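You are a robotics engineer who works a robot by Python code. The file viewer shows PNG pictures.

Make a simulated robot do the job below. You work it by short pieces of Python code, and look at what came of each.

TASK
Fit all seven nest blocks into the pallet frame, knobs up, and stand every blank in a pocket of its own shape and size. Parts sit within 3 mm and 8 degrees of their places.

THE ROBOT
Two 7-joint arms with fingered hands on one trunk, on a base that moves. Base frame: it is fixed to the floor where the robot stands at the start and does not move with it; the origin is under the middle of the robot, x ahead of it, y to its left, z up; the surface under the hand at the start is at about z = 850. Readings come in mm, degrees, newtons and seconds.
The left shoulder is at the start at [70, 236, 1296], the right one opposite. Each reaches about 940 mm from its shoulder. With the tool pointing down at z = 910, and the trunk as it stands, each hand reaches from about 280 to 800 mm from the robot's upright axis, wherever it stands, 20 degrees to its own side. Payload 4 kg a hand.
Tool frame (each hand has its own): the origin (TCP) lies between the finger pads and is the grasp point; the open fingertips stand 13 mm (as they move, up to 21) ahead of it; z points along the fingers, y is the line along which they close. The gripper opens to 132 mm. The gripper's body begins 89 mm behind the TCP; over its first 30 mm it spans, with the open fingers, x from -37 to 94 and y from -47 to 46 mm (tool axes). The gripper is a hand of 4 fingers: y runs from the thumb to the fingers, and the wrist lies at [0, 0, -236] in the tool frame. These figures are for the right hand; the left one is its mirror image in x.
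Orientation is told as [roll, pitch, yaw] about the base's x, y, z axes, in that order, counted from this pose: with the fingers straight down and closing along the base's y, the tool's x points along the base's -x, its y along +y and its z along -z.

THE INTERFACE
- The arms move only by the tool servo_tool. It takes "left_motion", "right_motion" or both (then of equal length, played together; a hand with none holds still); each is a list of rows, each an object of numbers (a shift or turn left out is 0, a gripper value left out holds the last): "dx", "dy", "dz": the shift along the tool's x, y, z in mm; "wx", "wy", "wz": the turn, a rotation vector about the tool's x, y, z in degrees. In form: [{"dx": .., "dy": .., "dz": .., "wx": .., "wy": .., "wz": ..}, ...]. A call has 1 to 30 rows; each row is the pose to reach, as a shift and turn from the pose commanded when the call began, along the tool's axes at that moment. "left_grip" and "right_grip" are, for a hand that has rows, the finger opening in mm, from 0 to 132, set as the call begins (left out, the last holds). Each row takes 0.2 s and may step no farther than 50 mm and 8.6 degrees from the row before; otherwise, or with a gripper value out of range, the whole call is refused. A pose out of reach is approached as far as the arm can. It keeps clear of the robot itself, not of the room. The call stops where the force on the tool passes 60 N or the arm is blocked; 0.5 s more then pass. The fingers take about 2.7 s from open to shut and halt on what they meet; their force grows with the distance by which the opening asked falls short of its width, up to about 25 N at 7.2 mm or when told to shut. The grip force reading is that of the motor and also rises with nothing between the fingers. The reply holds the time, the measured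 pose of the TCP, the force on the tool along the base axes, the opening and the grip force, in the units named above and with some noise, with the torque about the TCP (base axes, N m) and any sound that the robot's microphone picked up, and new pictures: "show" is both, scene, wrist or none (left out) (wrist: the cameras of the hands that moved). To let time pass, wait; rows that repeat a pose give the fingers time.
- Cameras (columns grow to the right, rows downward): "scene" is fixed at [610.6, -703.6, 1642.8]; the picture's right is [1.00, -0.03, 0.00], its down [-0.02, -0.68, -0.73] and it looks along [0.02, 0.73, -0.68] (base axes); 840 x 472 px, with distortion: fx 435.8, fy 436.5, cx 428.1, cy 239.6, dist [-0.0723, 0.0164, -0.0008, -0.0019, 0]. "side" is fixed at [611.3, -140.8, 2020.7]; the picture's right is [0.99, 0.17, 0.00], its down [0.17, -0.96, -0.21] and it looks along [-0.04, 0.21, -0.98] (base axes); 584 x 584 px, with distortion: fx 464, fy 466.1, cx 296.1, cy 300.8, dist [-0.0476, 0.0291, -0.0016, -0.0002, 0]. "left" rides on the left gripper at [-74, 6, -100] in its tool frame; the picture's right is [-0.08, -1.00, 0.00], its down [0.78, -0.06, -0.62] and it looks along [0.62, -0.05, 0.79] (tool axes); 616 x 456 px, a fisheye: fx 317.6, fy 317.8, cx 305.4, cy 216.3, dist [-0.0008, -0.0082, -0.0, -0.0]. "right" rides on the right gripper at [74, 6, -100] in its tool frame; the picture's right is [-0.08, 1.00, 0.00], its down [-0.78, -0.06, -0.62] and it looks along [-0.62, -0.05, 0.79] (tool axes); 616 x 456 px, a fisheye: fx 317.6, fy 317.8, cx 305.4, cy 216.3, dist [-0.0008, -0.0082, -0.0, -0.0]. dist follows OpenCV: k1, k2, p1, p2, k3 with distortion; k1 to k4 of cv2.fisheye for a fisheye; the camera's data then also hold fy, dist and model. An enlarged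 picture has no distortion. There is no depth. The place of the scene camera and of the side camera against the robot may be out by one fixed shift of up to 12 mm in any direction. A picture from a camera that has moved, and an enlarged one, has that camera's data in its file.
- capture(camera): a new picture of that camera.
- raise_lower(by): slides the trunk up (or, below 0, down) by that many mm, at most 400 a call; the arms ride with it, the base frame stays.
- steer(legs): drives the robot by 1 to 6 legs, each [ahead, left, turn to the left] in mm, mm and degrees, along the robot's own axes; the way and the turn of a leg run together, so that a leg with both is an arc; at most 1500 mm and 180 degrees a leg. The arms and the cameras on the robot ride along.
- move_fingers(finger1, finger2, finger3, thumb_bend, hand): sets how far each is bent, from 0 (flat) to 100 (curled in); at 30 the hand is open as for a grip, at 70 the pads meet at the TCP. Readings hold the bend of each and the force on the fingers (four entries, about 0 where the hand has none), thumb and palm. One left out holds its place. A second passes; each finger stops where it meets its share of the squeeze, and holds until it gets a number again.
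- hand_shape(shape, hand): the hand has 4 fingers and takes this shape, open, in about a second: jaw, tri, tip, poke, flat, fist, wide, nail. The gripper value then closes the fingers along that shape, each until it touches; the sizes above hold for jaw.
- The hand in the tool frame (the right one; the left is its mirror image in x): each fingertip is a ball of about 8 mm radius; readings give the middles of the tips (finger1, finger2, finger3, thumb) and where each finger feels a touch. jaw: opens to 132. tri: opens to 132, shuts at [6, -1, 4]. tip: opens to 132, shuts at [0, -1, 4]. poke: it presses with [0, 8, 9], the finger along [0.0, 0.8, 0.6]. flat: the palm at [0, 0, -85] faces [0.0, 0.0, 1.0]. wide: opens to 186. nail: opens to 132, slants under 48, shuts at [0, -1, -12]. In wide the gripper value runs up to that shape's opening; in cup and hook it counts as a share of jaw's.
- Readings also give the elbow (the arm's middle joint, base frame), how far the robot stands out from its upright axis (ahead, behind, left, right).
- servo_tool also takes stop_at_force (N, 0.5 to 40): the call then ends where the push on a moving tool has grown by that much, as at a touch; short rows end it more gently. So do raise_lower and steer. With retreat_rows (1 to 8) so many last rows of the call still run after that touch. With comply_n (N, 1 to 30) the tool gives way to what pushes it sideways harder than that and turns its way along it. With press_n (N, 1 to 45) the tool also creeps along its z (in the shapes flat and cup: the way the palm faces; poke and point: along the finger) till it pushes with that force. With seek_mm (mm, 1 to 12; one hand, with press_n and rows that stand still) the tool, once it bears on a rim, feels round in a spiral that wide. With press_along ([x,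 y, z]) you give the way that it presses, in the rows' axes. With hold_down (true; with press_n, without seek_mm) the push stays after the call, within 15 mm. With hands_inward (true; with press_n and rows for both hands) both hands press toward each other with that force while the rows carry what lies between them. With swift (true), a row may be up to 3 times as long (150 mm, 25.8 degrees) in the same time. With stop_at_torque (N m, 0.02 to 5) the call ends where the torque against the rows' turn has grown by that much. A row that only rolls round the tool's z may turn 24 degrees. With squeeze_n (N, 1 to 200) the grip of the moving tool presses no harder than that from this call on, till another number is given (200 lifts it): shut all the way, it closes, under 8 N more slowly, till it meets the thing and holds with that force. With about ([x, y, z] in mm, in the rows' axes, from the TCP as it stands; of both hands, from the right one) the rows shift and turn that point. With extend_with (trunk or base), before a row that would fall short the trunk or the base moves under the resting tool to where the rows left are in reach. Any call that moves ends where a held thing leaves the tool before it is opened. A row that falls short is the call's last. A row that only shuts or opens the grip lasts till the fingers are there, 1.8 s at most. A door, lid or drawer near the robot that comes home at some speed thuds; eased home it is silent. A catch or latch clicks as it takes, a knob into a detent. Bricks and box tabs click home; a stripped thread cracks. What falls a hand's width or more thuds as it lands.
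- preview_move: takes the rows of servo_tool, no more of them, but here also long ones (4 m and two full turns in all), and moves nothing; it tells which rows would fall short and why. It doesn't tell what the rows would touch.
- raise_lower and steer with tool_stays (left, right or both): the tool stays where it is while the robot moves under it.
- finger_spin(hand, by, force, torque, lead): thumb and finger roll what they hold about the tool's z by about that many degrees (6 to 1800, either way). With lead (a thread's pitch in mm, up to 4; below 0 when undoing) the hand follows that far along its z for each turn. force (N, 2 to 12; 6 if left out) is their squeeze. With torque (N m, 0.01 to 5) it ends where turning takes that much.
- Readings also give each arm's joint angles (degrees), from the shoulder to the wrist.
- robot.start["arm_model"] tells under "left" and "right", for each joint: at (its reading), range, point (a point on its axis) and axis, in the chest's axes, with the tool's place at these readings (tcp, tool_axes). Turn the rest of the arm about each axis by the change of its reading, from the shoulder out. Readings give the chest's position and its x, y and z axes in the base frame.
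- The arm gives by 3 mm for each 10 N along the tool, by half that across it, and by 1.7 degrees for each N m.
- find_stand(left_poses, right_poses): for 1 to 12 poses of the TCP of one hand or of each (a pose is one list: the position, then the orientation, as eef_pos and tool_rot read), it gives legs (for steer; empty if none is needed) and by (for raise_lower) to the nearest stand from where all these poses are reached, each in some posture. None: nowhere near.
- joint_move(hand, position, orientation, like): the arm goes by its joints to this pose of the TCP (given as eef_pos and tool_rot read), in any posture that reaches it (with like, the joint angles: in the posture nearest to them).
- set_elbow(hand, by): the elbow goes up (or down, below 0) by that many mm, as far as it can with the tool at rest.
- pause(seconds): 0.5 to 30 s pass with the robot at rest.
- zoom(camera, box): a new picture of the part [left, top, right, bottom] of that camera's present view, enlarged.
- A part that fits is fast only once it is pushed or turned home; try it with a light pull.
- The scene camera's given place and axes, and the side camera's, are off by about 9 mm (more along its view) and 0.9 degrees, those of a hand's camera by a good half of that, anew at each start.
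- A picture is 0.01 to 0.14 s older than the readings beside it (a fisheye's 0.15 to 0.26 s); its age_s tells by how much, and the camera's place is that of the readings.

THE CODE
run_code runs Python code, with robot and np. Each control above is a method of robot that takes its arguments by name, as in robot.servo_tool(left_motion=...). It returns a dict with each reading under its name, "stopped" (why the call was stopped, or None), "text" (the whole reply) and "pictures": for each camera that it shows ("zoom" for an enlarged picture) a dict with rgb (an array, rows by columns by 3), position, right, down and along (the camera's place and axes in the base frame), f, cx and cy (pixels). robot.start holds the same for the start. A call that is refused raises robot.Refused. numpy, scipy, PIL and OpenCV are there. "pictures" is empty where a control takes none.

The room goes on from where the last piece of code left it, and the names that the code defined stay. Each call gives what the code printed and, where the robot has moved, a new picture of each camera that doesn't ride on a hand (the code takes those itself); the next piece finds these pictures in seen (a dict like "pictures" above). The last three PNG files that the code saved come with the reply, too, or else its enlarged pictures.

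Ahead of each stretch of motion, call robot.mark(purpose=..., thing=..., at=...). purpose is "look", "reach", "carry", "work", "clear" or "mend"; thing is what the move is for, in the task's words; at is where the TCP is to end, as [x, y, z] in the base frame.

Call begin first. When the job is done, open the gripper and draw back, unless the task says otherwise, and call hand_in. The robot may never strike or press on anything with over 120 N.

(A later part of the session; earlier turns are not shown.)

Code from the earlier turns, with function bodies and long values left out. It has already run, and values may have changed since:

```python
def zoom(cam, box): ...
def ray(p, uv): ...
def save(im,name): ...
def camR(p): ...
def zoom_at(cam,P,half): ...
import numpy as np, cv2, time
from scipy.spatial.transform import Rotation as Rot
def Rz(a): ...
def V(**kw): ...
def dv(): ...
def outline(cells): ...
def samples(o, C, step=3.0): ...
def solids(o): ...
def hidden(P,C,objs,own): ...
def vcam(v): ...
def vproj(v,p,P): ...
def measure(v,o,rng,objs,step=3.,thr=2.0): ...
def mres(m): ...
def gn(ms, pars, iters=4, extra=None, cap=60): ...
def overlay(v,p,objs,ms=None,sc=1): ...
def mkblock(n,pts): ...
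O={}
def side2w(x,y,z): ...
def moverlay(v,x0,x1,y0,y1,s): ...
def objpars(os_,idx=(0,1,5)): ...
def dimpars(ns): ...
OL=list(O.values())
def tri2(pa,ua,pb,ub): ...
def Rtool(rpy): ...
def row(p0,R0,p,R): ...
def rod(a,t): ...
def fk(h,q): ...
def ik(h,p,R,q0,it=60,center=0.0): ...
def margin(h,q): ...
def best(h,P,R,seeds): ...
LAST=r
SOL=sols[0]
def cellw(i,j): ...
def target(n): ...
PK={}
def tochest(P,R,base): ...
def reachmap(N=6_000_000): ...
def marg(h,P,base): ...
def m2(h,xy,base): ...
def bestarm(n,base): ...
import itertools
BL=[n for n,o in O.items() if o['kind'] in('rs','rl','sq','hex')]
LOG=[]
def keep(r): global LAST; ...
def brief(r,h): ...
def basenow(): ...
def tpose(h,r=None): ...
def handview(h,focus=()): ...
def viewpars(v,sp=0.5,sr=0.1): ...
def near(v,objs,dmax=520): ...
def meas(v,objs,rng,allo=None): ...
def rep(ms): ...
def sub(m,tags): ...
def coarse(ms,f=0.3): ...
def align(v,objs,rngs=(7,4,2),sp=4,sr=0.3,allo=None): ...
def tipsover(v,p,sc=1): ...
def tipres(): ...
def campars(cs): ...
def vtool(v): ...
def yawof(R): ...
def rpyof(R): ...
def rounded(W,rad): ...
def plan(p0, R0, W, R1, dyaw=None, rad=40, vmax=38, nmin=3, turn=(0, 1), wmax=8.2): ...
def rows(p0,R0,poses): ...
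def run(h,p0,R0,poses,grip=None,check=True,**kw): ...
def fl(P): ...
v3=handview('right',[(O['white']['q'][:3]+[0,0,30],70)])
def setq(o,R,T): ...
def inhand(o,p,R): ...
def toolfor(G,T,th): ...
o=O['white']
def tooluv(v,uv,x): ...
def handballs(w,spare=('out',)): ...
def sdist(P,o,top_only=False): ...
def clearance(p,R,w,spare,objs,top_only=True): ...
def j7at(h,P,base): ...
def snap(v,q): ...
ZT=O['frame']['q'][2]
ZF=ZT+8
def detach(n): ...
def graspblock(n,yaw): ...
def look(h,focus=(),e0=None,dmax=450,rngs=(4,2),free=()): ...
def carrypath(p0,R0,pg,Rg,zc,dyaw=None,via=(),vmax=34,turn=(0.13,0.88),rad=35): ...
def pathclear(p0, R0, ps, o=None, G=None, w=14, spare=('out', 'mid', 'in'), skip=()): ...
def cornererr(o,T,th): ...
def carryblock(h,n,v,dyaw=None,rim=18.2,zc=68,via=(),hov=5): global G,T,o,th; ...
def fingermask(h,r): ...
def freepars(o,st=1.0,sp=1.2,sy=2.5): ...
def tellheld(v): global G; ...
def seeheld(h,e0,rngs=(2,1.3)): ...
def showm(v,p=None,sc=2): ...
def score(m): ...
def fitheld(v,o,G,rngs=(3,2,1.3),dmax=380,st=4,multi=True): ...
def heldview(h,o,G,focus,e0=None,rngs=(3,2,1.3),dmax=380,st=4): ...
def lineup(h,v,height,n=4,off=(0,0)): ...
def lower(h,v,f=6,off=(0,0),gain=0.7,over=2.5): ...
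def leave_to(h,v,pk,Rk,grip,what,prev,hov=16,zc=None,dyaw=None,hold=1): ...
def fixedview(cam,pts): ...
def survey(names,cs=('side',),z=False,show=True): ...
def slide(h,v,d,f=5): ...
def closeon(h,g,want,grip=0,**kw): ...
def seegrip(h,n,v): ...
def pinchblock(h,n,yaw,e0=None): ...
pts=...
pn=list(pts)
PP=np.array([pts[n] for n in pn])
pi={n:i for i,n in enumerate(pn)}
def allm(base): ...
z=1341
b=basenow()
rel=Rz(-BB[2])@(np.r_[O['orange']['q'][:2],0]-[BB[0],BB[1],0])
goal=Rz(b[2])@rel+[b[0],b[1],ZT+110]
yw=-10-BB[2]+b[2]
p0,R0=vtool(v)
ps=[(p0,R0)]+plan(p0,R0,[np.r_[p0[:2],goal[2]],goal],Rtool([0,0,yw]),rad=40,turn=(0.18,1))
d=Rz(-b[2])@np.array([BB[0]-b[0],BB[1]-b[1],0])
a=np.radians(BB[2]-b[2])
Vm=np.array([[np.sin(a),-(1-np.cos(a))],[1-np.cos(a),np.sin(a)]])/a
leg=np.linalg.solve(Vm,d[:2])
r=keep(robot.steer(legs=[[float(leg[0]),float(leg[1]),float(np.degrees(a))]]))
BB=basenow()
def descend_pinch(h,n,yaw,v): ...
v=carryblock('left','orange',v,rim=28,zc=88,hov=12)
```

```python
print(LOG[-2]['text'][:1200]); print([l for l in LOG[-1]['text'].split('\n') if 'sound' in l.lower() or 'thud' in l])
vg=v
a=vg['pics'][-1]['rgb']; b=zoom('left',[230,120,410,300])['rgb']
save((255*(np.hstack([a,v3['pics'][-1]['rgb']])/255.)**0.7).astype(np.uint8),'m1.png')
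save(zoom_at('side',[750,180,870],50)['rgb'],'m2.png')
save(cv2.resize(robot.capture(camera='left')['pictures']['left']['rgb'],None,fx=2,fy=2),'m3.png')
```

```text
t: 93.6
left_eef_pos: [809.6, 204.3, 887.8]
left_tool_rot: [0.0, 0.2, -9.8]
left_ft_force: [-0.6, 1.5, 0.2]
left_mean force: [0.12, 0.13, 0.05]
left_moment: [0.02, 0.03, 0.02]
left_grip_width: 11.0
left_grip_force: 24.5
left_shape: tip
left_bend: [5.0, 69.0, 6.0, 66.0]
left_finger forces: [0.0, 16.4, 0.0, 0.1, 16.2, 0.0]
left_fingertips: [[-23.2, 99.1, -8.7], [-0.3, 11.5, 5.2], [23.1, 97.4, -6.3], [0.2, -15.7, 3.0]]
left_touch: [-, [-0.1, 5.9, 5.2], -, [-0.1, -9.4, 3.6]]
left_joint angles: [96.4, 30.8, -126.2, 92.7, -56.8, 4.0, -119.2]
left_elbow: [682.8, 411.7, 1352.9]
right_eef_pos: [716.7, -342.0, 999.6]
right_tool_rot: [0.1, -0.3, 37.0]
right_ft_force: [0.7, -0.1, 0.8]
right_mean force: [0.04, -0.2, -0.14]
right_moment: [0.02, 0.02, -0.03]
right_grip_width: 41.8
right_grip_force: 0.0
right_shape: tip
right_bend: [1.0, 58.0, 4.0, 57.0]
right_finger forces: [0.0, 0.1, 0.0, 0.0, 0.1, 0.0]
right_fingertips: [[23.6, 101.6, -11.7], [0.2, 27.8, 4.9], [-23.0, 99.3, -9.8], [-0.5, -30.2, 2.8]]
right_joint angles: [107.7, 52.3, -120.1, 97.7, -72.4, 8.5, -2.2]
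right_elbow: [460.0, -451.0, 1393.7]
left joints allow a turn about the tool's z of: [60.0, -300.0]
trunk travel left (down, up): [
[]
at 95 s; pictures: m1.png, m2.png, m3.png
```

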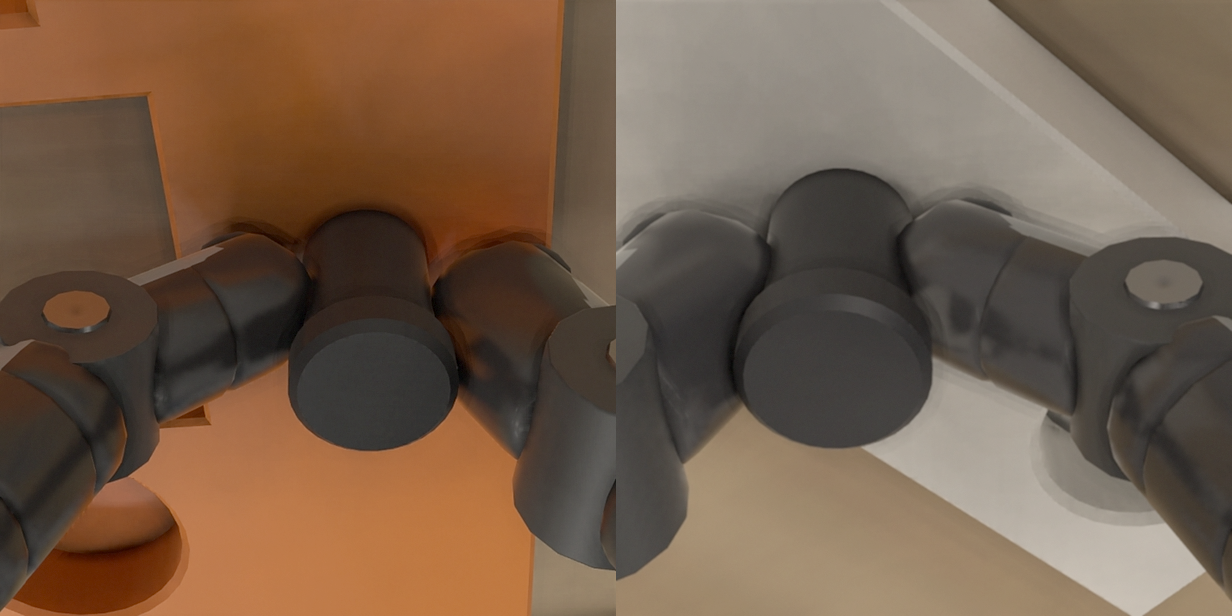

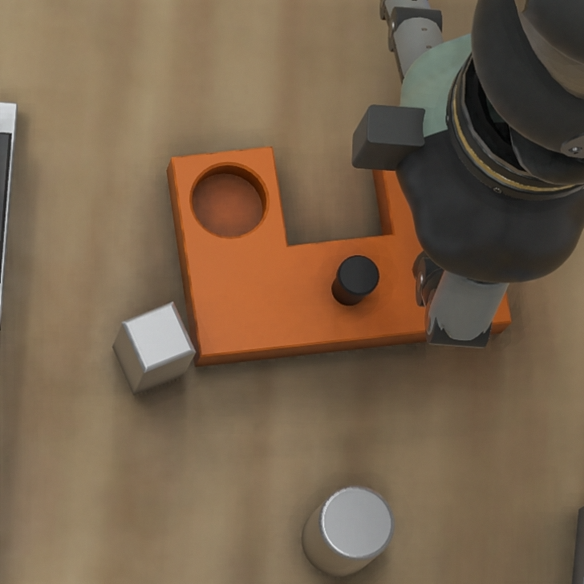

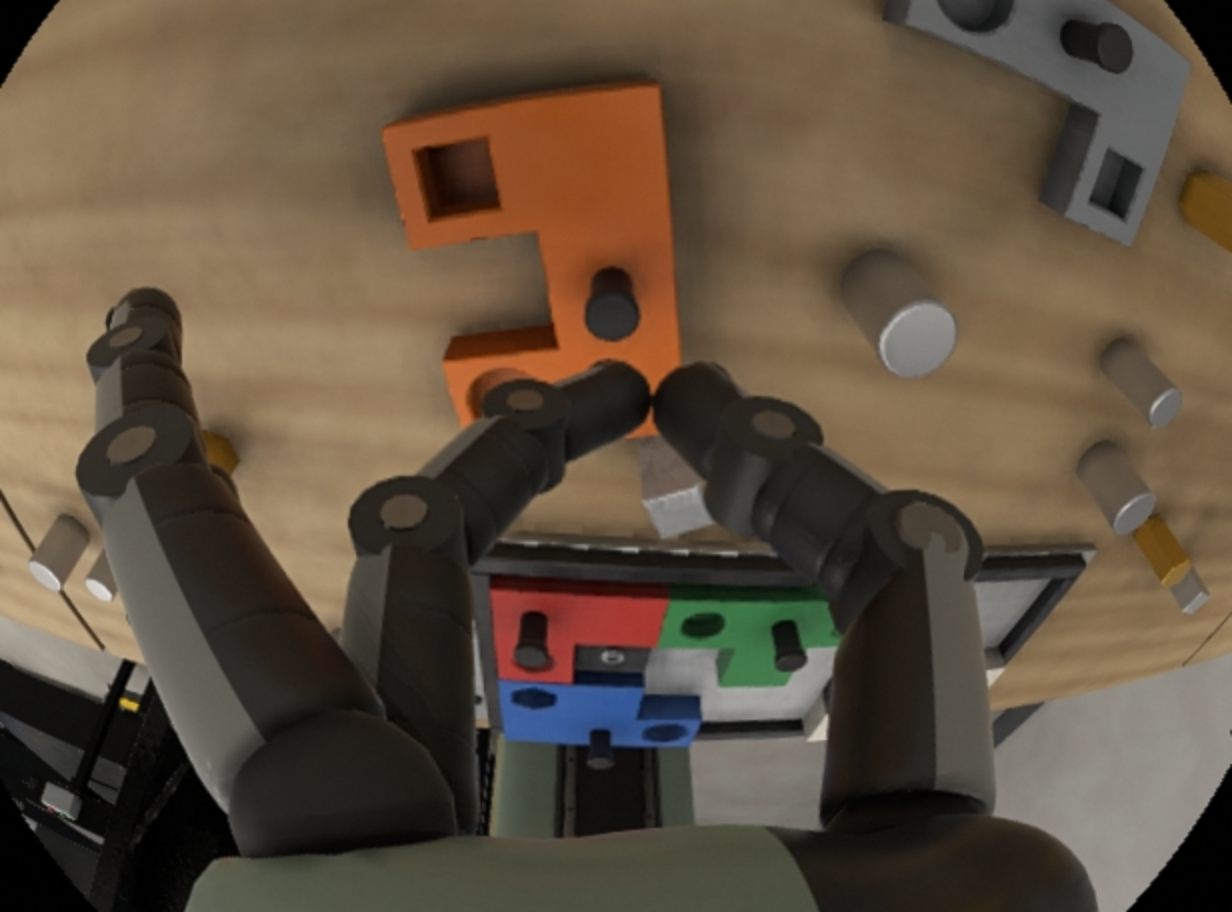

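```python
for l in LOG:
    for h in('left','right'):
        if l[h+'_grip_force']>15 and h+'_touch' in l: print(l['t'],h,l[h+'_touch'],l[h+'_finger forces'][1],l[h+'_finger forces'][4],l[h+'_fingertips'][1][2],l[h+'_fingertips'][3][2],l.get(h+'_mean force'))
v=handview('left',[([770,185,875],100)]); v['e'][:]=vg['e']
o=O['orange']; sq=detach('sq2')
ob=[a for a in near(v,OL,450) if a is not o and a is not sq]; align(v,ob,rngs=(4,2),sp=1.5,sr=0.1)
R,C=vcam(v); p=v['pics'][0]
def w_(uv,z): d=R@(camR(p).T@ray(p,np.array(uv,float)/2)); return C+d*(z-C[2])/d[2]
a,b=w_((657,87),ZT+20),w_((680,362),ZT+20); th_=np.degrees(np.arctan2(*(a-b)[1::-1])); t=a-Rz(th_)@np.array([68.6,-22.6,20]); o['q'][:]=[*t,0,0,th_]; print(o['q'])
vsd=fixedview('side',[[750,180,870]]); Rs,Cs=vcam(vsd); ps_=vsd['pics'][0]
def ws(uv,z): d=Rs@(camR(ps_).T@ray(ps_,np.array(uv,float))); return Cs+d*(z-Cs[2])/d[2]
cs=np.array([ws(u,ZT+46) for u in[(123,322),(172,303),(195,351),(145,372)]]); sq['q'][:]=[*cs.mean(0)[:2],ZT,0,0,np.degrees(np.arctan2(*(cs[1]-cs[0])[1::-1]))]
for rng in(3,1.5,0.8):
    m=meas(v,[o,sq],rng)+meas(vsd,[o,sq],rng); gn(m,objpars([o,sq]),4)
rep(m); print(o['q'],sq['q']); v['ms']=[a for a in m if a['v'] is v]
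save(showm(v),'m1.png'); save(overlay(vsd,ps_,OL),'m2.png')
```

```text
16.5 right [None, [0.9, 7.0, 4.4], None, [1.5, -7.5, 4.0]] 21.2 21.4 3.7 2.6 [0.03, 0.02, 0.16]
19.7 right [None, [1.0, 6.5, 5.1], None, [0.4, -8.4, 3.6]] 21.3 21.2 4.4 2.6 None
20.6 right [None, [0.4, 6.9, 5.1], None, [0.7, -7.7, 2.9]] 21.1 21.3 4.4 2.6 None
22.5 right [None, [0.8, 6.1, 5.2], None, [1.3, -8.5, 3.5]] 21.7 22.1 4.1 2.6 None
35.7 left [None, [0.1, 7.0, 4.9], None, [0.3, -7.2, 2.7]] 22.6 22.5 3.7 2.0 [-0.01, -0.06, -0.05]
42.5 left [None, [-0.5, 7.0, 3.9], None, [0.6, -7.8, 3.4]] 22.1 22.0 4.3 2.8 None
43.6 left [None, [0.1, 7.4, 3.7], None, [0.0, -7.6, 3.7]] 22.1 22.1 4.3 2.8 None
44.3 left [None, [-0.2, 7.2, 4.0], None, [0.3, -7.4, 2.8]] 22.2 22.1 4.3 2.8 None
45.5 left [None, [0.4, 7.2, 3.9], None, [0.0, -8.2, 3.1]] 22.5 23.6 4.1 2.5 None
57.0 left [None, [-0.1, 7.2, 4.8], None, [0.0, -8.9, 3.2]] 23.0 22.9 5.2 2.6 [-0.02, 0.03, 0.34]
62.6 left [None, [0.6, 6.2, 5.2], None, [-0.1, -8.7, 3.6]] 21.9 23.6 5.2 1.9 None
63.3 left [None, [0.8, 6.1, 4.5], None, [0.8, -8.6, 4.7]] 22.1 23.7 5.2 1.9 None
65.5 left [None, [0.9, 6.2, 4.7], None, [0.4, -8.8, 2.8]] 23.3 24.5 5.2 1.9 None
66.2 left [None, [1.5, 5.9, 5.2], None, [0.0, -9.3, 3.8]] 23.1 25.4 5.2 1.9 None
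74.2 left [None, [-0.5, 6.0, 4.3], None, [-0.6, -8.8, 3.2]] 21.5 21.8 3.8 3.0 [-0.11, 0.02, -0.03]
79.2 left [None, [0.1, 5.5, 4.8], None, [0.3, -9.0, 3.0]] 21.7 21.7 3.8 3.0 None
80.5 left [None, [-0.2, 6.3, 5.2], None, [0.3, -9.2, 3.0]] 21.7 21.7 3.8 3.0 None
82.3 left [None, [0.1, 5.9, 3.7], None, [1.2, -8.4, 3.5]] 22.0 23.4 3.3 3.0 None
93.6 left [None, [-0.1, 5.9, 5.2], None, [-0.1, -9.4, 3.6]] 16.4 16.2 5.2 3.0 [0.12, 0.13, 0.05]
[774.45 193.28 851.35   0.     0.    16.25]
[('orange', 219, 0.18), ('sq2', 39, 0.11), ('orange', 281, 0.26), ('sq2', 77, 0.1)]
[775.14 192.96 851.35   0.     0.    15.71] [694.55 151.53 851.35   0.     0.    32.44]
at 95 s; pictures: m1.png, m2.png
```

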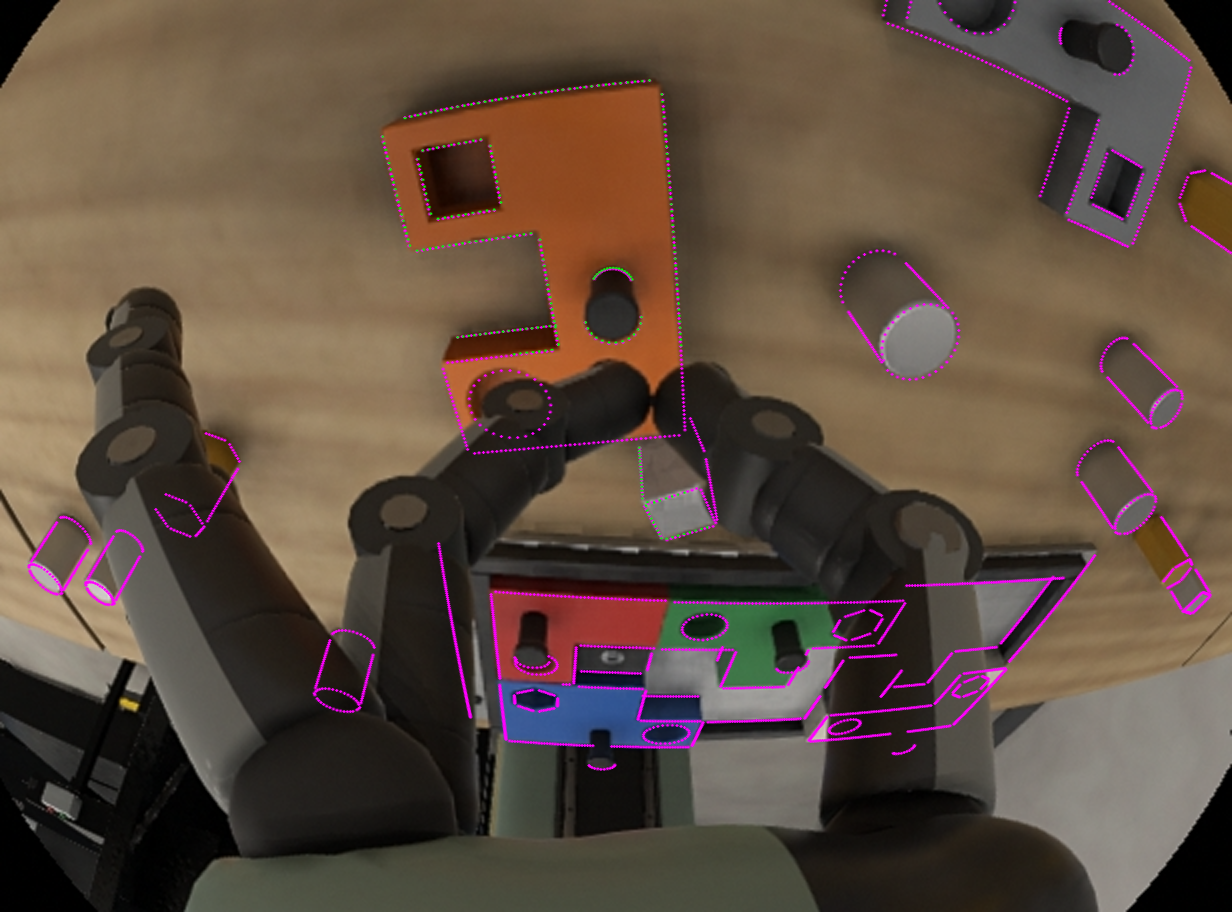

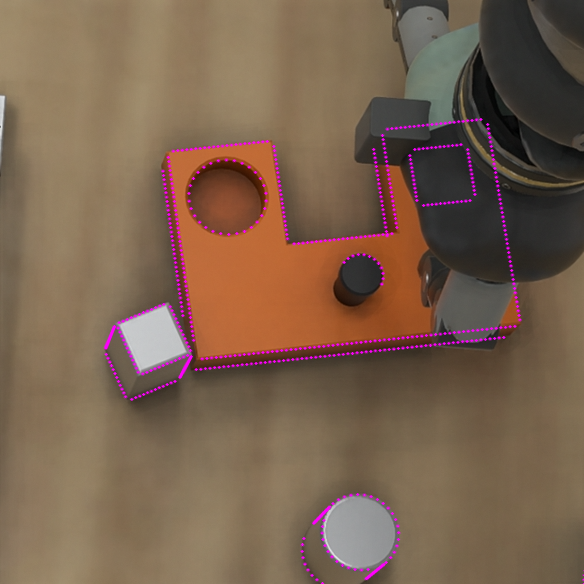

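```python
h='left'; n='orange'
Rk=Rtool([0,0,15.7])@Rot.from_rotvec(np.radians([-7,0,0])).as_matrix(); print('finger side up:',(Rk@[0,1,0])[2])
def grasp_tilted(): 
    c=O[n]['q'][:3]+[0,0,32.7]; return c-Rk@np.array([0,-1.3,4.0])
p0,R0=vtool(v); pk=grasp_tilted()
ps=plan(p0,R0,[pk+[0,0,55],pk+[0,0,18]],Rk,nmin=6,rad=25)
robot.mark(purpose='mend',thing='orange nest block',at=fl(pk))
run(h,p0,R0,ps,grip=32)
v=look(h,[(O[n]['q'][:3]+[0,0,30],80)],e0=v['e'],rngs=(4,2),free=[O[n]]); p0,R0=vtool(v); pk=grasp_tilted(); print('to go',pk-p0)
run(h,p0,R0,[(np.r_[pk[:2],p0[2]+(pk[2]-p0[2])*u],Rk) for u in(0.35,0.7,0.92,1)],check=False)
v=look(h,[(O[n]['q'][:3]+[0,0,30],80)],e0=v['e'],rngs=(3,2)); p0,R0=vtool(v); print('left over, tool axes',R0.T@(grasp_tilted()-p0),rpyof(R0))
save(showm(v),'m1.png')
```

```text
finger side up: 0.12186934340514746
t 97.0 stopped None | pos [775.5, 194.1, 903.4] rot [7.2, -0.1, 15.2] F [1.5, -0.7, -0.4] M [0.03, 0.01, 0.01] w 30.8 gf 0.0 
   tips [0.3, 23.7, 5.7] [-0.6, -24.8, 3.8] ff [0.0, 0.0, 0.0, 0.1, 0.0, 0.0] q [95.4, 27.0, -121.0, 96.0, -68.3, 1.9, -87.6]
    ["left joints allow a turn about the tool's z of: [90.0, -260.0]"]
[('orange', 228, 0.04), ('blue', 52, 0.51), ('green', 145, 0.53), ('red', 85, 0.15), ('gray', 50, 0.14), ('frame', 13, 0.74), ('rs1', 44, 0.26), ('hex1', 15, 0.51), ('sq2', 59, 0.09), ('rl3', 63, 0.09), ('rs2', 26, 0.2), ('rl4', 68, 0.24)]
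e [ 0.57 -0.07  2.56 -0.18  0.23  0.21]
to go [ -0.8    0.12 -17.43]
t 98.0 stopped None | pos [774.0, 194.7, 888.9] rot [7.4, 0.0, 15.7] F [0.1, -0.4, 0.9] M [0.0, -0.03, 0.03] w 30.8 gf 0.0 
   tips [0.3, 23.7, 5.7] [-0.6, -24.8, 3.8] ff [0.0, 0.0, 0.0, 0.0, 0.0, 0.0] q [93.7, 26.5, -121.5, 94.8, -67.2, 0.9, -87.7]
    ["left joints allow a turn about the tool's z of: [90.0, -260.0]"]
[('orange', 227, 0.04), ('blue', 28, 0.43), ('green', 113, 0.4), ('red', 81, 0.23), ('gray', 13, 0.07), ('frame', 8, 0.62), ('rs1', 17, 0.14), ('hex1', 29, 0.12), ('sq2', 58, 0.08), ('rl3', 62, 0.09), ('rs2', 18, 0.26), ('rl4', 59, 0.14)]
e [ 0.18 -1.11  1.45  0.05  0.11  0.05]
left over, tool axes [-0.88 -0.5   1.14] [ 7.15 -0.13 15.75]
at 98 s; pictures: scene, side, m1.png
```

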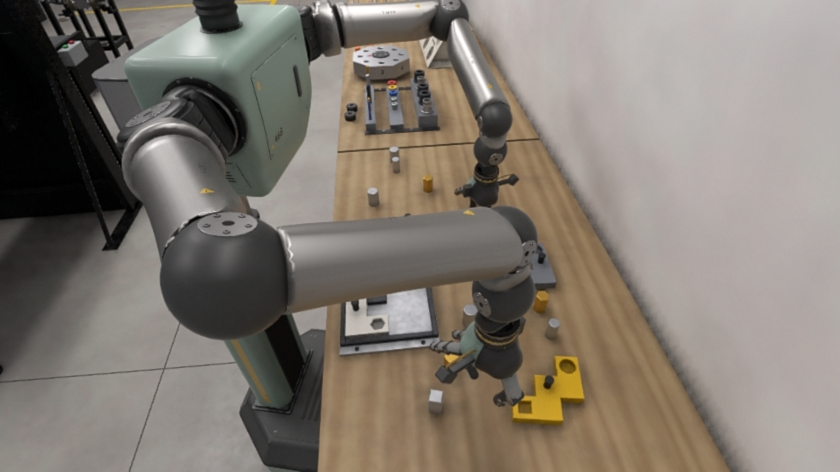

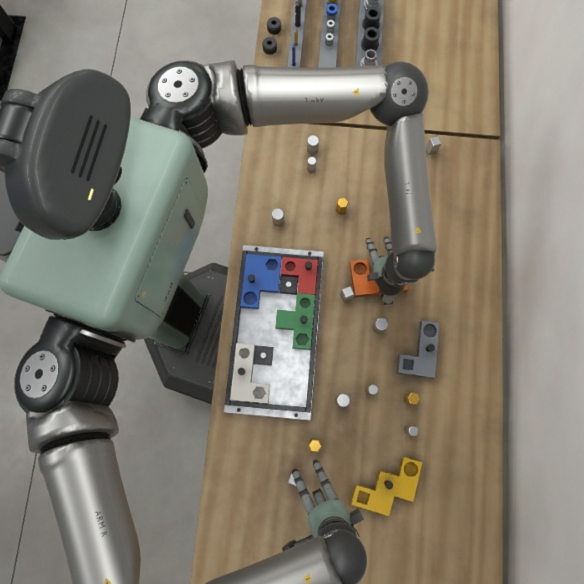

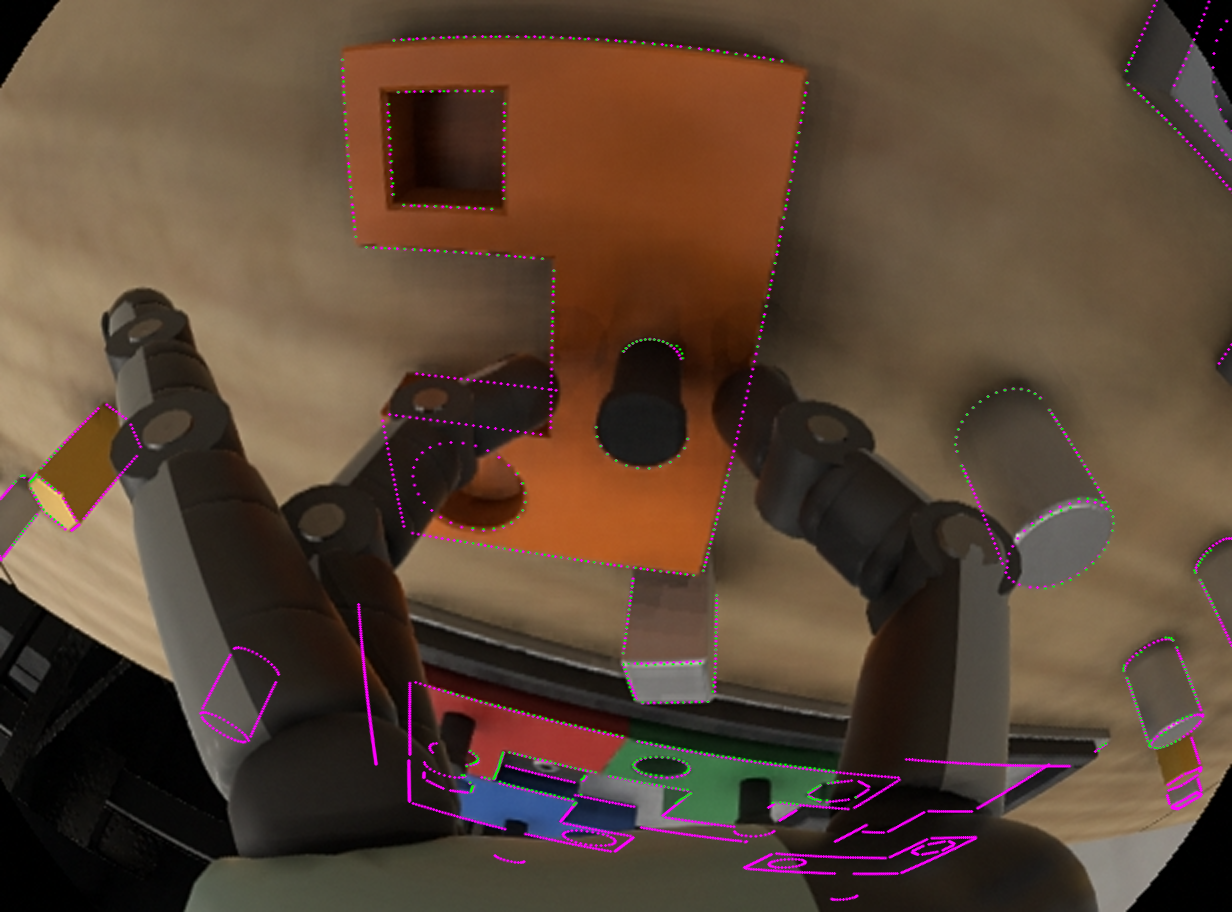

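```python
r=keep(robot.servo_tool(left_motion=[dict(dz=0)],left_grip=0)); brief(r,h); print(r['left_touch'])
if r['left_finger forces'][1]>19:
    v=seegrip(h,n,v); p0,R0=vtool(v); o=detach(n); G=inhand(o,p0,R0); T,th=target(n); T[2]=ZF
    run(h,p0,R0,[(p0+[0,0,z],R0) for z in(2,5,9,13)],check=False)
    v=seeheld(h,v['e'],(3,2,1.3)); print(LAST['left_touch'])
save(showm(v),'m1.png')
```

```text
t 99.7 stopped None | pos [775.8, 193.3, 888.5] rot [7.0, -0.1, 15.7] F [0.8, -1.1, -0.4] M [-0.12, -0.05, -0.02] w 17.3 gf 25.3 
   tips [0.5, 11.6, 3.8] [-0.1, -21.1, 3.8] ff [0.0, 22.3, 0.0, 0.1, 23.4, 0.0] q [93.7, 26.7, -121.4, 94.9, -67.0, 0.8, -87.6]
    ["left joints allow a turn about the tool's z of: [90.0, -260.0]"]
[None, [-0.9, 6.1, 3.0], None, [-2.7, -24.2, 15.2]]
[('orange', 120, 0.3), ('blue', 20, 0.51), ('green', 104, 0.39), ('red', 71, 0.2), ('gray', 15, 0.2), ('rs1', 15, 0.14), ('hex1', 41, 0.13), ('sq2', 58, 0.09), ('rl3', 60, 0.09), ('rs2', 21, 0.24), ('rl4', 62, 0.09)]
e [ 0.22 -0.01  0.75  0.01  0.07  0.  ]
in tool [-0.98 -4.58 36.72]
t 100.9 stopped None | pos [774.9, 193.7, 903.0] rot [7.2, -0.2, 15.7] F [-0.3, 0.2, -3.2] M [-0.07, -0.02, 0.01] w 15.1 gf 24.9 
   tips [0.6, 9.4, 2.7] [1.1, -16.3, 2.4] ff [0.2, 19.7, 0.1, 0.0, 22.3, 0.0] q [95.7, 26.9, -122.0, 96.3, -67.3, 2.0, -86.9]
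    ["left joints allow a turn about the tool's z of: [90.0, -260.0]"]
scores [743, 743, 742, 743, 742]
[('green', 127, 0.28), ('red', 71, 0.19), ('gray', 35, 0.11), ('hex1', 40, 0.2), ('sq2', 53, 0.1), ('rl3', 71, 0.13), ('rs2', 17, 0.22), ('orange', 207, 0.02)]
e [ 0.04 -0.43 -2.07  0.04  0.11  0.07] sd [0.2  0.27 0.25 0.07 0.06 0.05 0.16 0.17 0.24 0.26 0.17 0.1 ]
block [775.81 194.33 865.     2.73   0.81  15.53] height 13.7 | slip [-0.76 -0.85 -1.7 ] [-2.77  0.    0.57]
off (frame axes): knob [233.82 206.5 ] turn -79.08 corners x 147.53 357.37 y 128.12 329.94 z 12.4 17.1
[None, [-1.3, 4.9, 2.6], None, [-1.2, -12.2, 4.7]]
at 101 s; pictures: scene, side, m1.png
```

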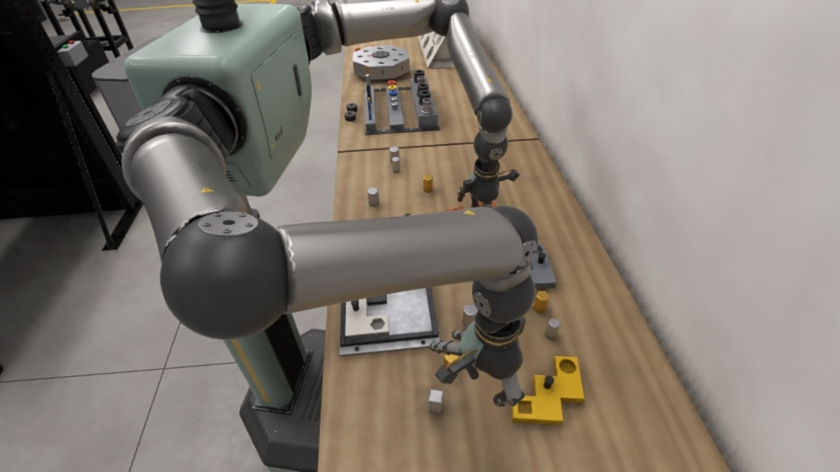

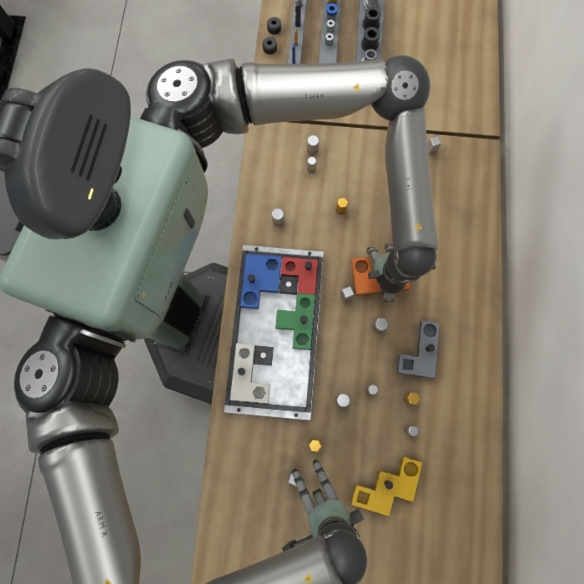

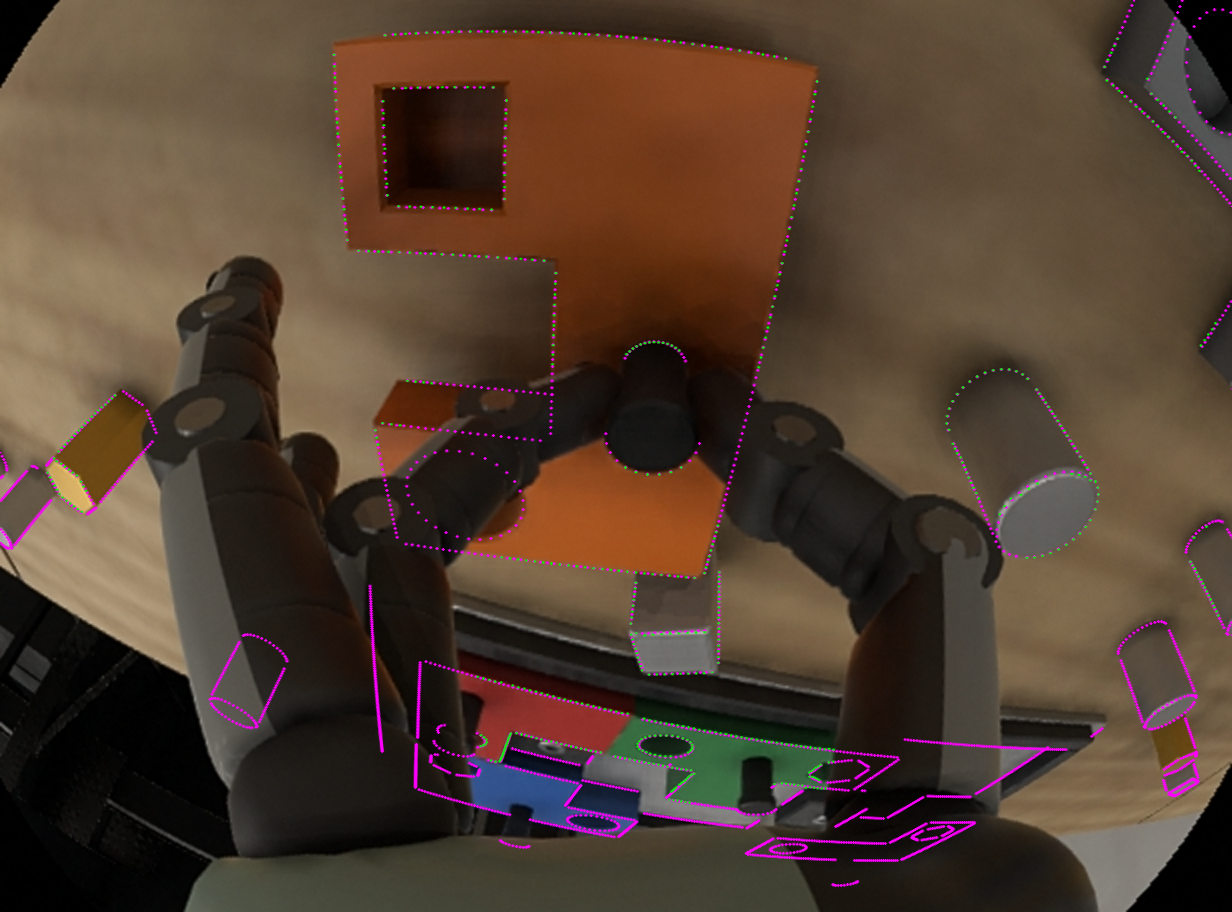

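```python
r=keep(robot.pause(seconds=0.6)); brief(r,h); print(r['left_touch'])
Gold=G; v=seeheld(h,v['e'])
creep=np.degrees(Rot.from_matrix(G[0]@Gold[0].T).magnitude()); print('creep',creep,G[1])
if creep<0.5 and np.abs(G[1]-Gold[1]).max()<0.4:
    p0,R0=vtool(v); pg,Rg=toolfor(G,[T[0],T[1],ZT+28+9],th)
    zc=p0[2]+(72-13.7)
    ps=plan(p0,R0,[np.r_[p0[:2],zc],np.r_[pg[:2],zc],pg],Rg,rad=25,nmin=28,turn=(0.22,0.86)); c=pathclear(p0,R0,ps[6:],o,G); c2=pathclear(ps[5][0],ps[5][1],ps[6:],o,G); print(len(ps),c2,[round(float(np.linalg.norm((a[0]-p0)[:2])),1) for a in ps[:9]],[round(float((a[0]-p0)[2]),1) for a in ps[:9]])
    assert c2['held'][0]>3
    robot.mark(purpose='carry',thing='orange nest block',at=fl(pg-[0,0,29]))
    r=run(h,p0,R0,ps); assert r['stopped'] is None
    v=seeheld(h,v['e'],(3,2,1.3)); print(LAST['left_touch'])
save(showm(v),'m1.png')
```

```text
t 101.5 stopped None | pos [774.8, 193.6, 902.6] rot [7.2, -0.2, 15.7] F [0.1, 0.1, -2.5] M [-0.01, 0.01, -0.01] w 15.1 gf 25.0 
   tips [0.6, 9.4, 2.7] [1.1, -16.3, 2.4] ff [0.0, 19.7, 0.0, 0.0, 22.4, 0.0] q [95.6, 26.9, -122.0, 96.3, -67.4, 2.0, -86.9]
[None, [-1.3, 3.9, 3.1], None, [-0.6, -11.6, 3.9]]
scores [737, 737, 737, 737, 737]
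[('green', 134, 0.28), ('red', 67, 0.21), ('gray', 38, 0.19), ('hex1', 47, 0.22), ('sq2', 52, 0.12), ('rl3', 70, 0.12), ('rs2', 23, 0.25), ('rl4', 57, 0.1), ('orange', 206, 0.02)]
e [ 0.3  -0.68 -0.05  0.02  0.11  0.06] sd [0.2  0.25 0.24 0.06 0.06 0.04 0.16 0.17 0.24 0.26 0.17 0.09]
block [775.97 194.02 866.68   2.72   0.84  15.51] height 15.3 | slip [-0.01 -0.02 -0.  ] [ 0.03 -0.01  0.01]
off (frame axes): knob [233.96 206.18] turn -79.09 corners x 147.65 357.52 y 127.78 329.65 z 14.1 18.9
creep 0.03462706512225087 [-1.75 -5.45 35.02]
28 {'held': (9.0, 'white', 22), 'hand': (17.6, 'white', 22)} [0.0, 0.0, 0.0, 0.0, 0.0, 2.9, 16.3, 34.8, 53.4] [1.3, 5.3, 11.9, 21.2, 33.2, 47.4, 57.3, 58.3, 58.3]
t 107.4 stopped None | pos [556.4, -31.2, 922.8] rot [4.4, -0.5, 94.7] F [1.0, -1.2, -2.7] M [-0.01, -0.07, -0.01] w 15.0 gf 25.3 
   tips [0.6, 9.4, 2.7] [-0.8, -16.0, 2.0] ff [0.0, 19.8, 0.1, 0.0, 22.2, 0.0] q [90.7, -2.1, -110.4, 108.7, -68.3, -2.0, 33.4]
    ["left joints allow a turn about the tool's z of: [220.0, -140.0]"]
scores [752, 751, 751, 752, 751]
[('white', 77, 0.12), ('green', 111, 0.09), ('frame', 121, 0.04), ('rs2', 71, 0.11), ('rl4', 29, 0.06), ('hex3', 74, 0.09), ('orange', 210, 0.03)]
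e [ 2.41  1.55  1.2  -0.07  0.02  0.04] sd [0.22 0.19 0.11 0.05 0.06 0.03 0.11 0.14 0.18 0.14 0.28 0.09]
block [558.53 -29.66 887.73   0.24  -0.46  94.35] height 36.4 | slip [-0.02 -0.21  0.09] [0.48 0.19 0.09]
off (frame axes): knob [-0.74  0.68] turn -0.26 corners x -1.05 -0.43 y 0.58 0.99 z 35.6 36.8
[None, [-0.9, 5.5, 3.2], None, [-1.1, -11.1, 3.9]]
at 107 s; pictures: scene, side, m1.png
```

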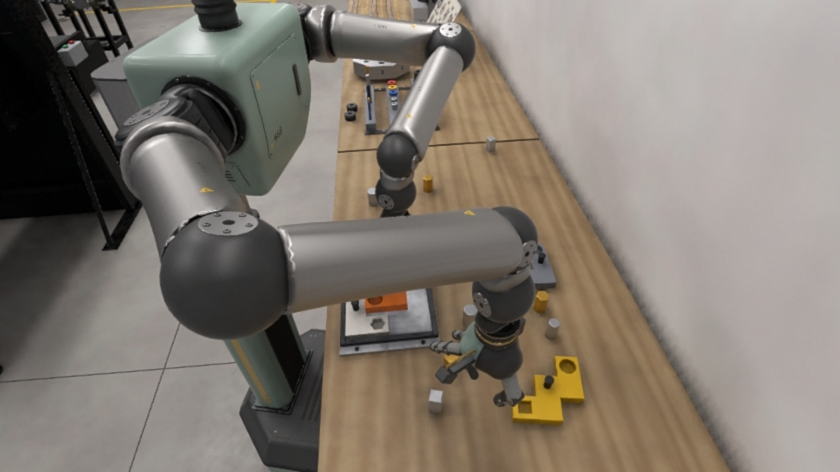

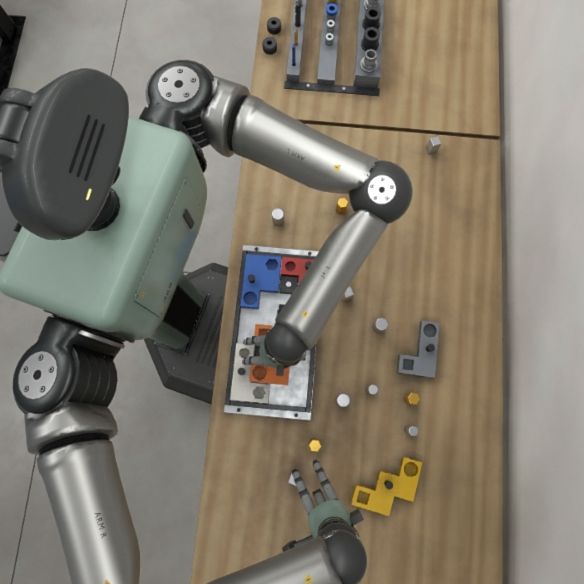

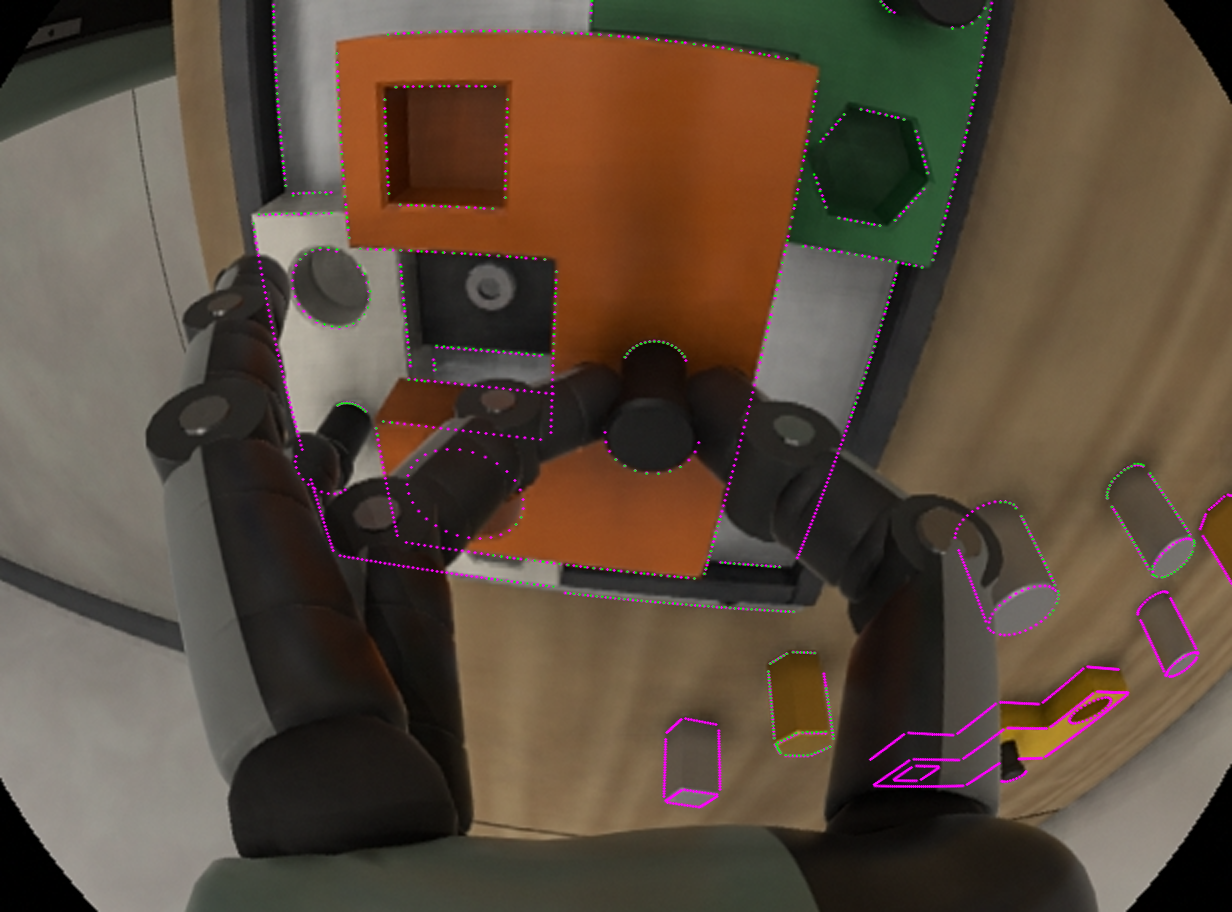

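```python
pf,Rf=toolfor(G,T,th); print('room for the fingers when down',[clearance(pf,Rf,w,(s,),[a for a in OL if a is not o]) for w,s in((14,'in'),(25,'mid'),(36,'out'))])
def within(off,tol):
    ce=cornererr(o,T,th); return np.abs(ce[:,:2]-off).max()<tol and np.ptp(ce[:,2])<1.6
off=(0,0.2)
v=lineup('left',v,30.5,n=3,off=off)
if within(off,0.75): v=lower('left',v,off=off,gain=0.8)
save(showm(v,sc=1),'m1.png')
```

```text
room for the fingers when down [(6.3, 'white'), (2.8, 'white'), (9.6, 'white')]
t 108.3 stopped None | pos [555.7, -32.8, 915.6] rot [4.5, -0.2, 94.7] F [0.5, -0.7, -2.4] M [0.02, 0.0, 0.0] w 15.0 gf 24.6 
   tips [0.6, 9.4, 2.7] [-0.8, -16.0, 2.0] ff [0.0, 20.0, 0.1, 0.0, 22.3, 0.0] q [90.0, -1.7, -111.0, 108.4, -67.5, -2.9, 32.6]
    ["left joints allow a turn about the tool's z of: [220.0, -140.0]"]
scores [762, 762, 762, 762, 762]
[('white', 90, 0.14), ('green', 110, 0.06), ('frame', 114, 0.05), ('rs2', 70, 0.09), ('rl4', 37, 0.09), ('hex3', 73, 0.13), ('orange', 215, 0.03)]
e [ 0.74  1.95  2.73 -0.03  0.02 -0.03] sd [0.21 0.18 0.11 0.05 0.06 0.03 0.11 0.14 0.18 0.13 0.27 0.09]
block [558.74 -29.3  882.05  -0.19  -0.42  94.29] height 30.7 | slip [-0.04 -0.02  0.01] [ 0.06 -0.06  0.04]
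off (frame axes): knob [-0.51  1.02] turn -0.31 corners x -0.89 -0.12 y 0.9 1.4 z 29.9 31.1
at 108 s; pictures: scene, side, m1.png
```

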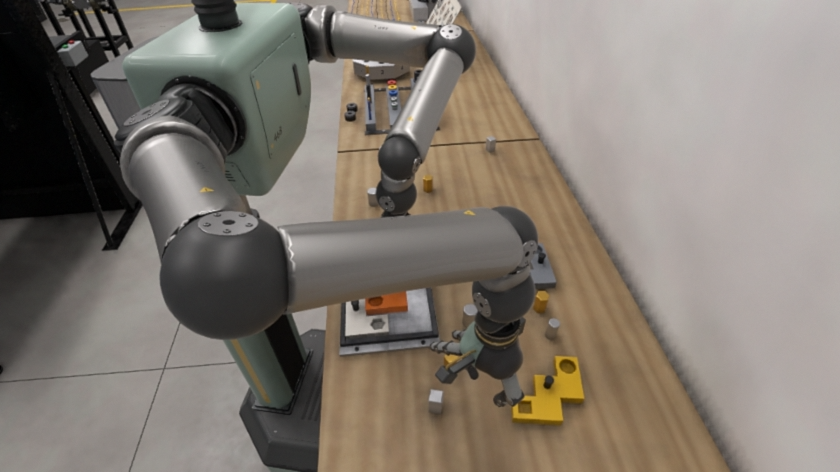

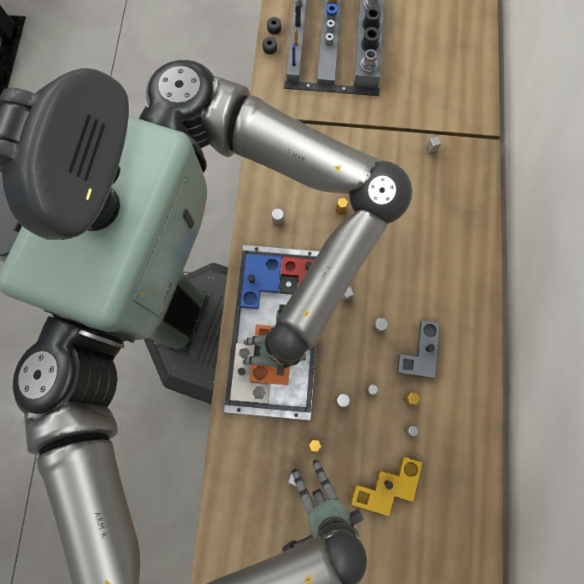

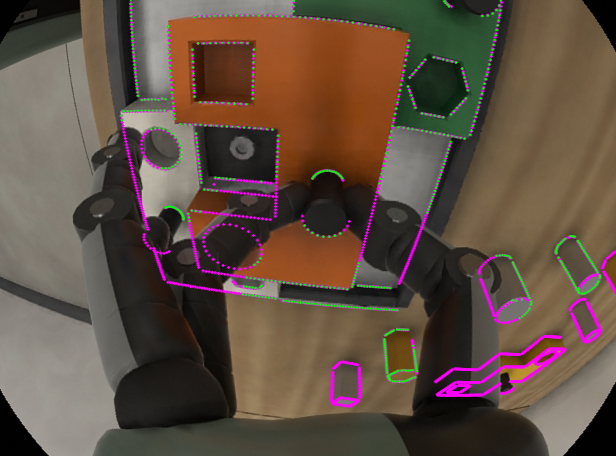

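```python
v=lineup('left',v,29.8,n=2,off=off)
if within(off,0.75): v=lower('left',v,off=off,gain=0.7)
save(showm(v,sc=1),'m1.png')
```

```text
t 109.0 stopped None | pos [557.9, -32.6, 915.6] rot [5.0, -0.3, 95.1] F [1.0, -0.2, -3.0] M [-0.03, -0.03, -0.03] w 15.0 gf 24.8 
   tips [0.6, 9.4, 2.7] [-0.8, -16.0, 2.0] ff [0.1, 19.9, 0.0, 0.0, 22.4, 0.0] q [89.9, -1.7, -110.9, 107.7, -67.5, -2.3, 32.4]
    ["left joints allow a turn about the tool's z of: [220.0, -140.0]"]
scores [706, 706, 706, 706, 706]
[('white', 85, 0.12), ('green', 107, 0.09), ('frame', 113, 0.08), ('rs2', 67, 0.12), ('rl4', 28, 0.07), ('hex3', 74, 0.11), ('orange', 194, 0.03)]
e [ 0.71  1.12  0.9  -0.13  0.03 -0.  ] sd [0.22 0.18 0.11 0.05 0.06 0.03 0.11 0.15 0.19 0.14 0.27 0.09]
block [558.91 -30.53 881.01  -0.12   0.04  94.81] height 29.7 | slip [0.03 0.01 0.02] [-0.01  0.06 -0.04]
off (frame axes): knob [-0.43 -0.21] turn 0.2 corners x -0.68 -0.19 y -0.46 -0.13 z 29.5 29.9
t 111.2 stopped stopped in row 7 (left hand): the force on the tool changed by as much as was asked; the commanded pose now lies on the row's line, as far along as the tool got | pos [558.0, -32.1, 893.2] rot [5.0, -0.3, 95.1] F [0.0, 0.3, -2.7] M [0.0, -0.01, -0.04] w 14.7 gf 24.8 
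   tips [-0.2, 9.1, 5.0] [-0.8, -16.0, 2.0] ff [0.0, 20.4, 0.1, 0.0, 22.4, 0.1] q [87.7, -2.1, -112.8, 105.8, -66.2, -4.2, 30.8]
    ["left joints allow a turn about the tool's z of: [220.0, -140.0]", "stopped in row 7 (left hand): the force on the tool changed by as much as was asked; the commanded pose now lies on the row's line, as far along as the tool got"]
scores [509, 509, 509, 508, 507]
[('white', 72, 0.22), ('green', 103, 0.04), ('frame', 129, 0.04), ('rs2', 57, 0.1), ('rl4', 28, 0.07), ('hex3', 49, 0.23), ('orange', 159, 0.04)]
e [ 1.23  2.32  0.82 -0.08 -0.06  0.01] sd [0.21 0.15 0.1  0.04 0.06 0.03 0.12 0.16 0.23 0.2  0.34 0.12]
block [559.08 -30.3  859.2   -0.09  -0.06  94.62] height 7.8 | slip [-0.08  0.18  0.02] [ 0.12 -0.01  0.17]
off (frame axes): knob [-0.25  0.  ] turn 0.01 corners x -0.27 -0.23 y -0.01 0.01 z 7.7 8.0
at 111 s; pictures: scene, side, m1.png
```

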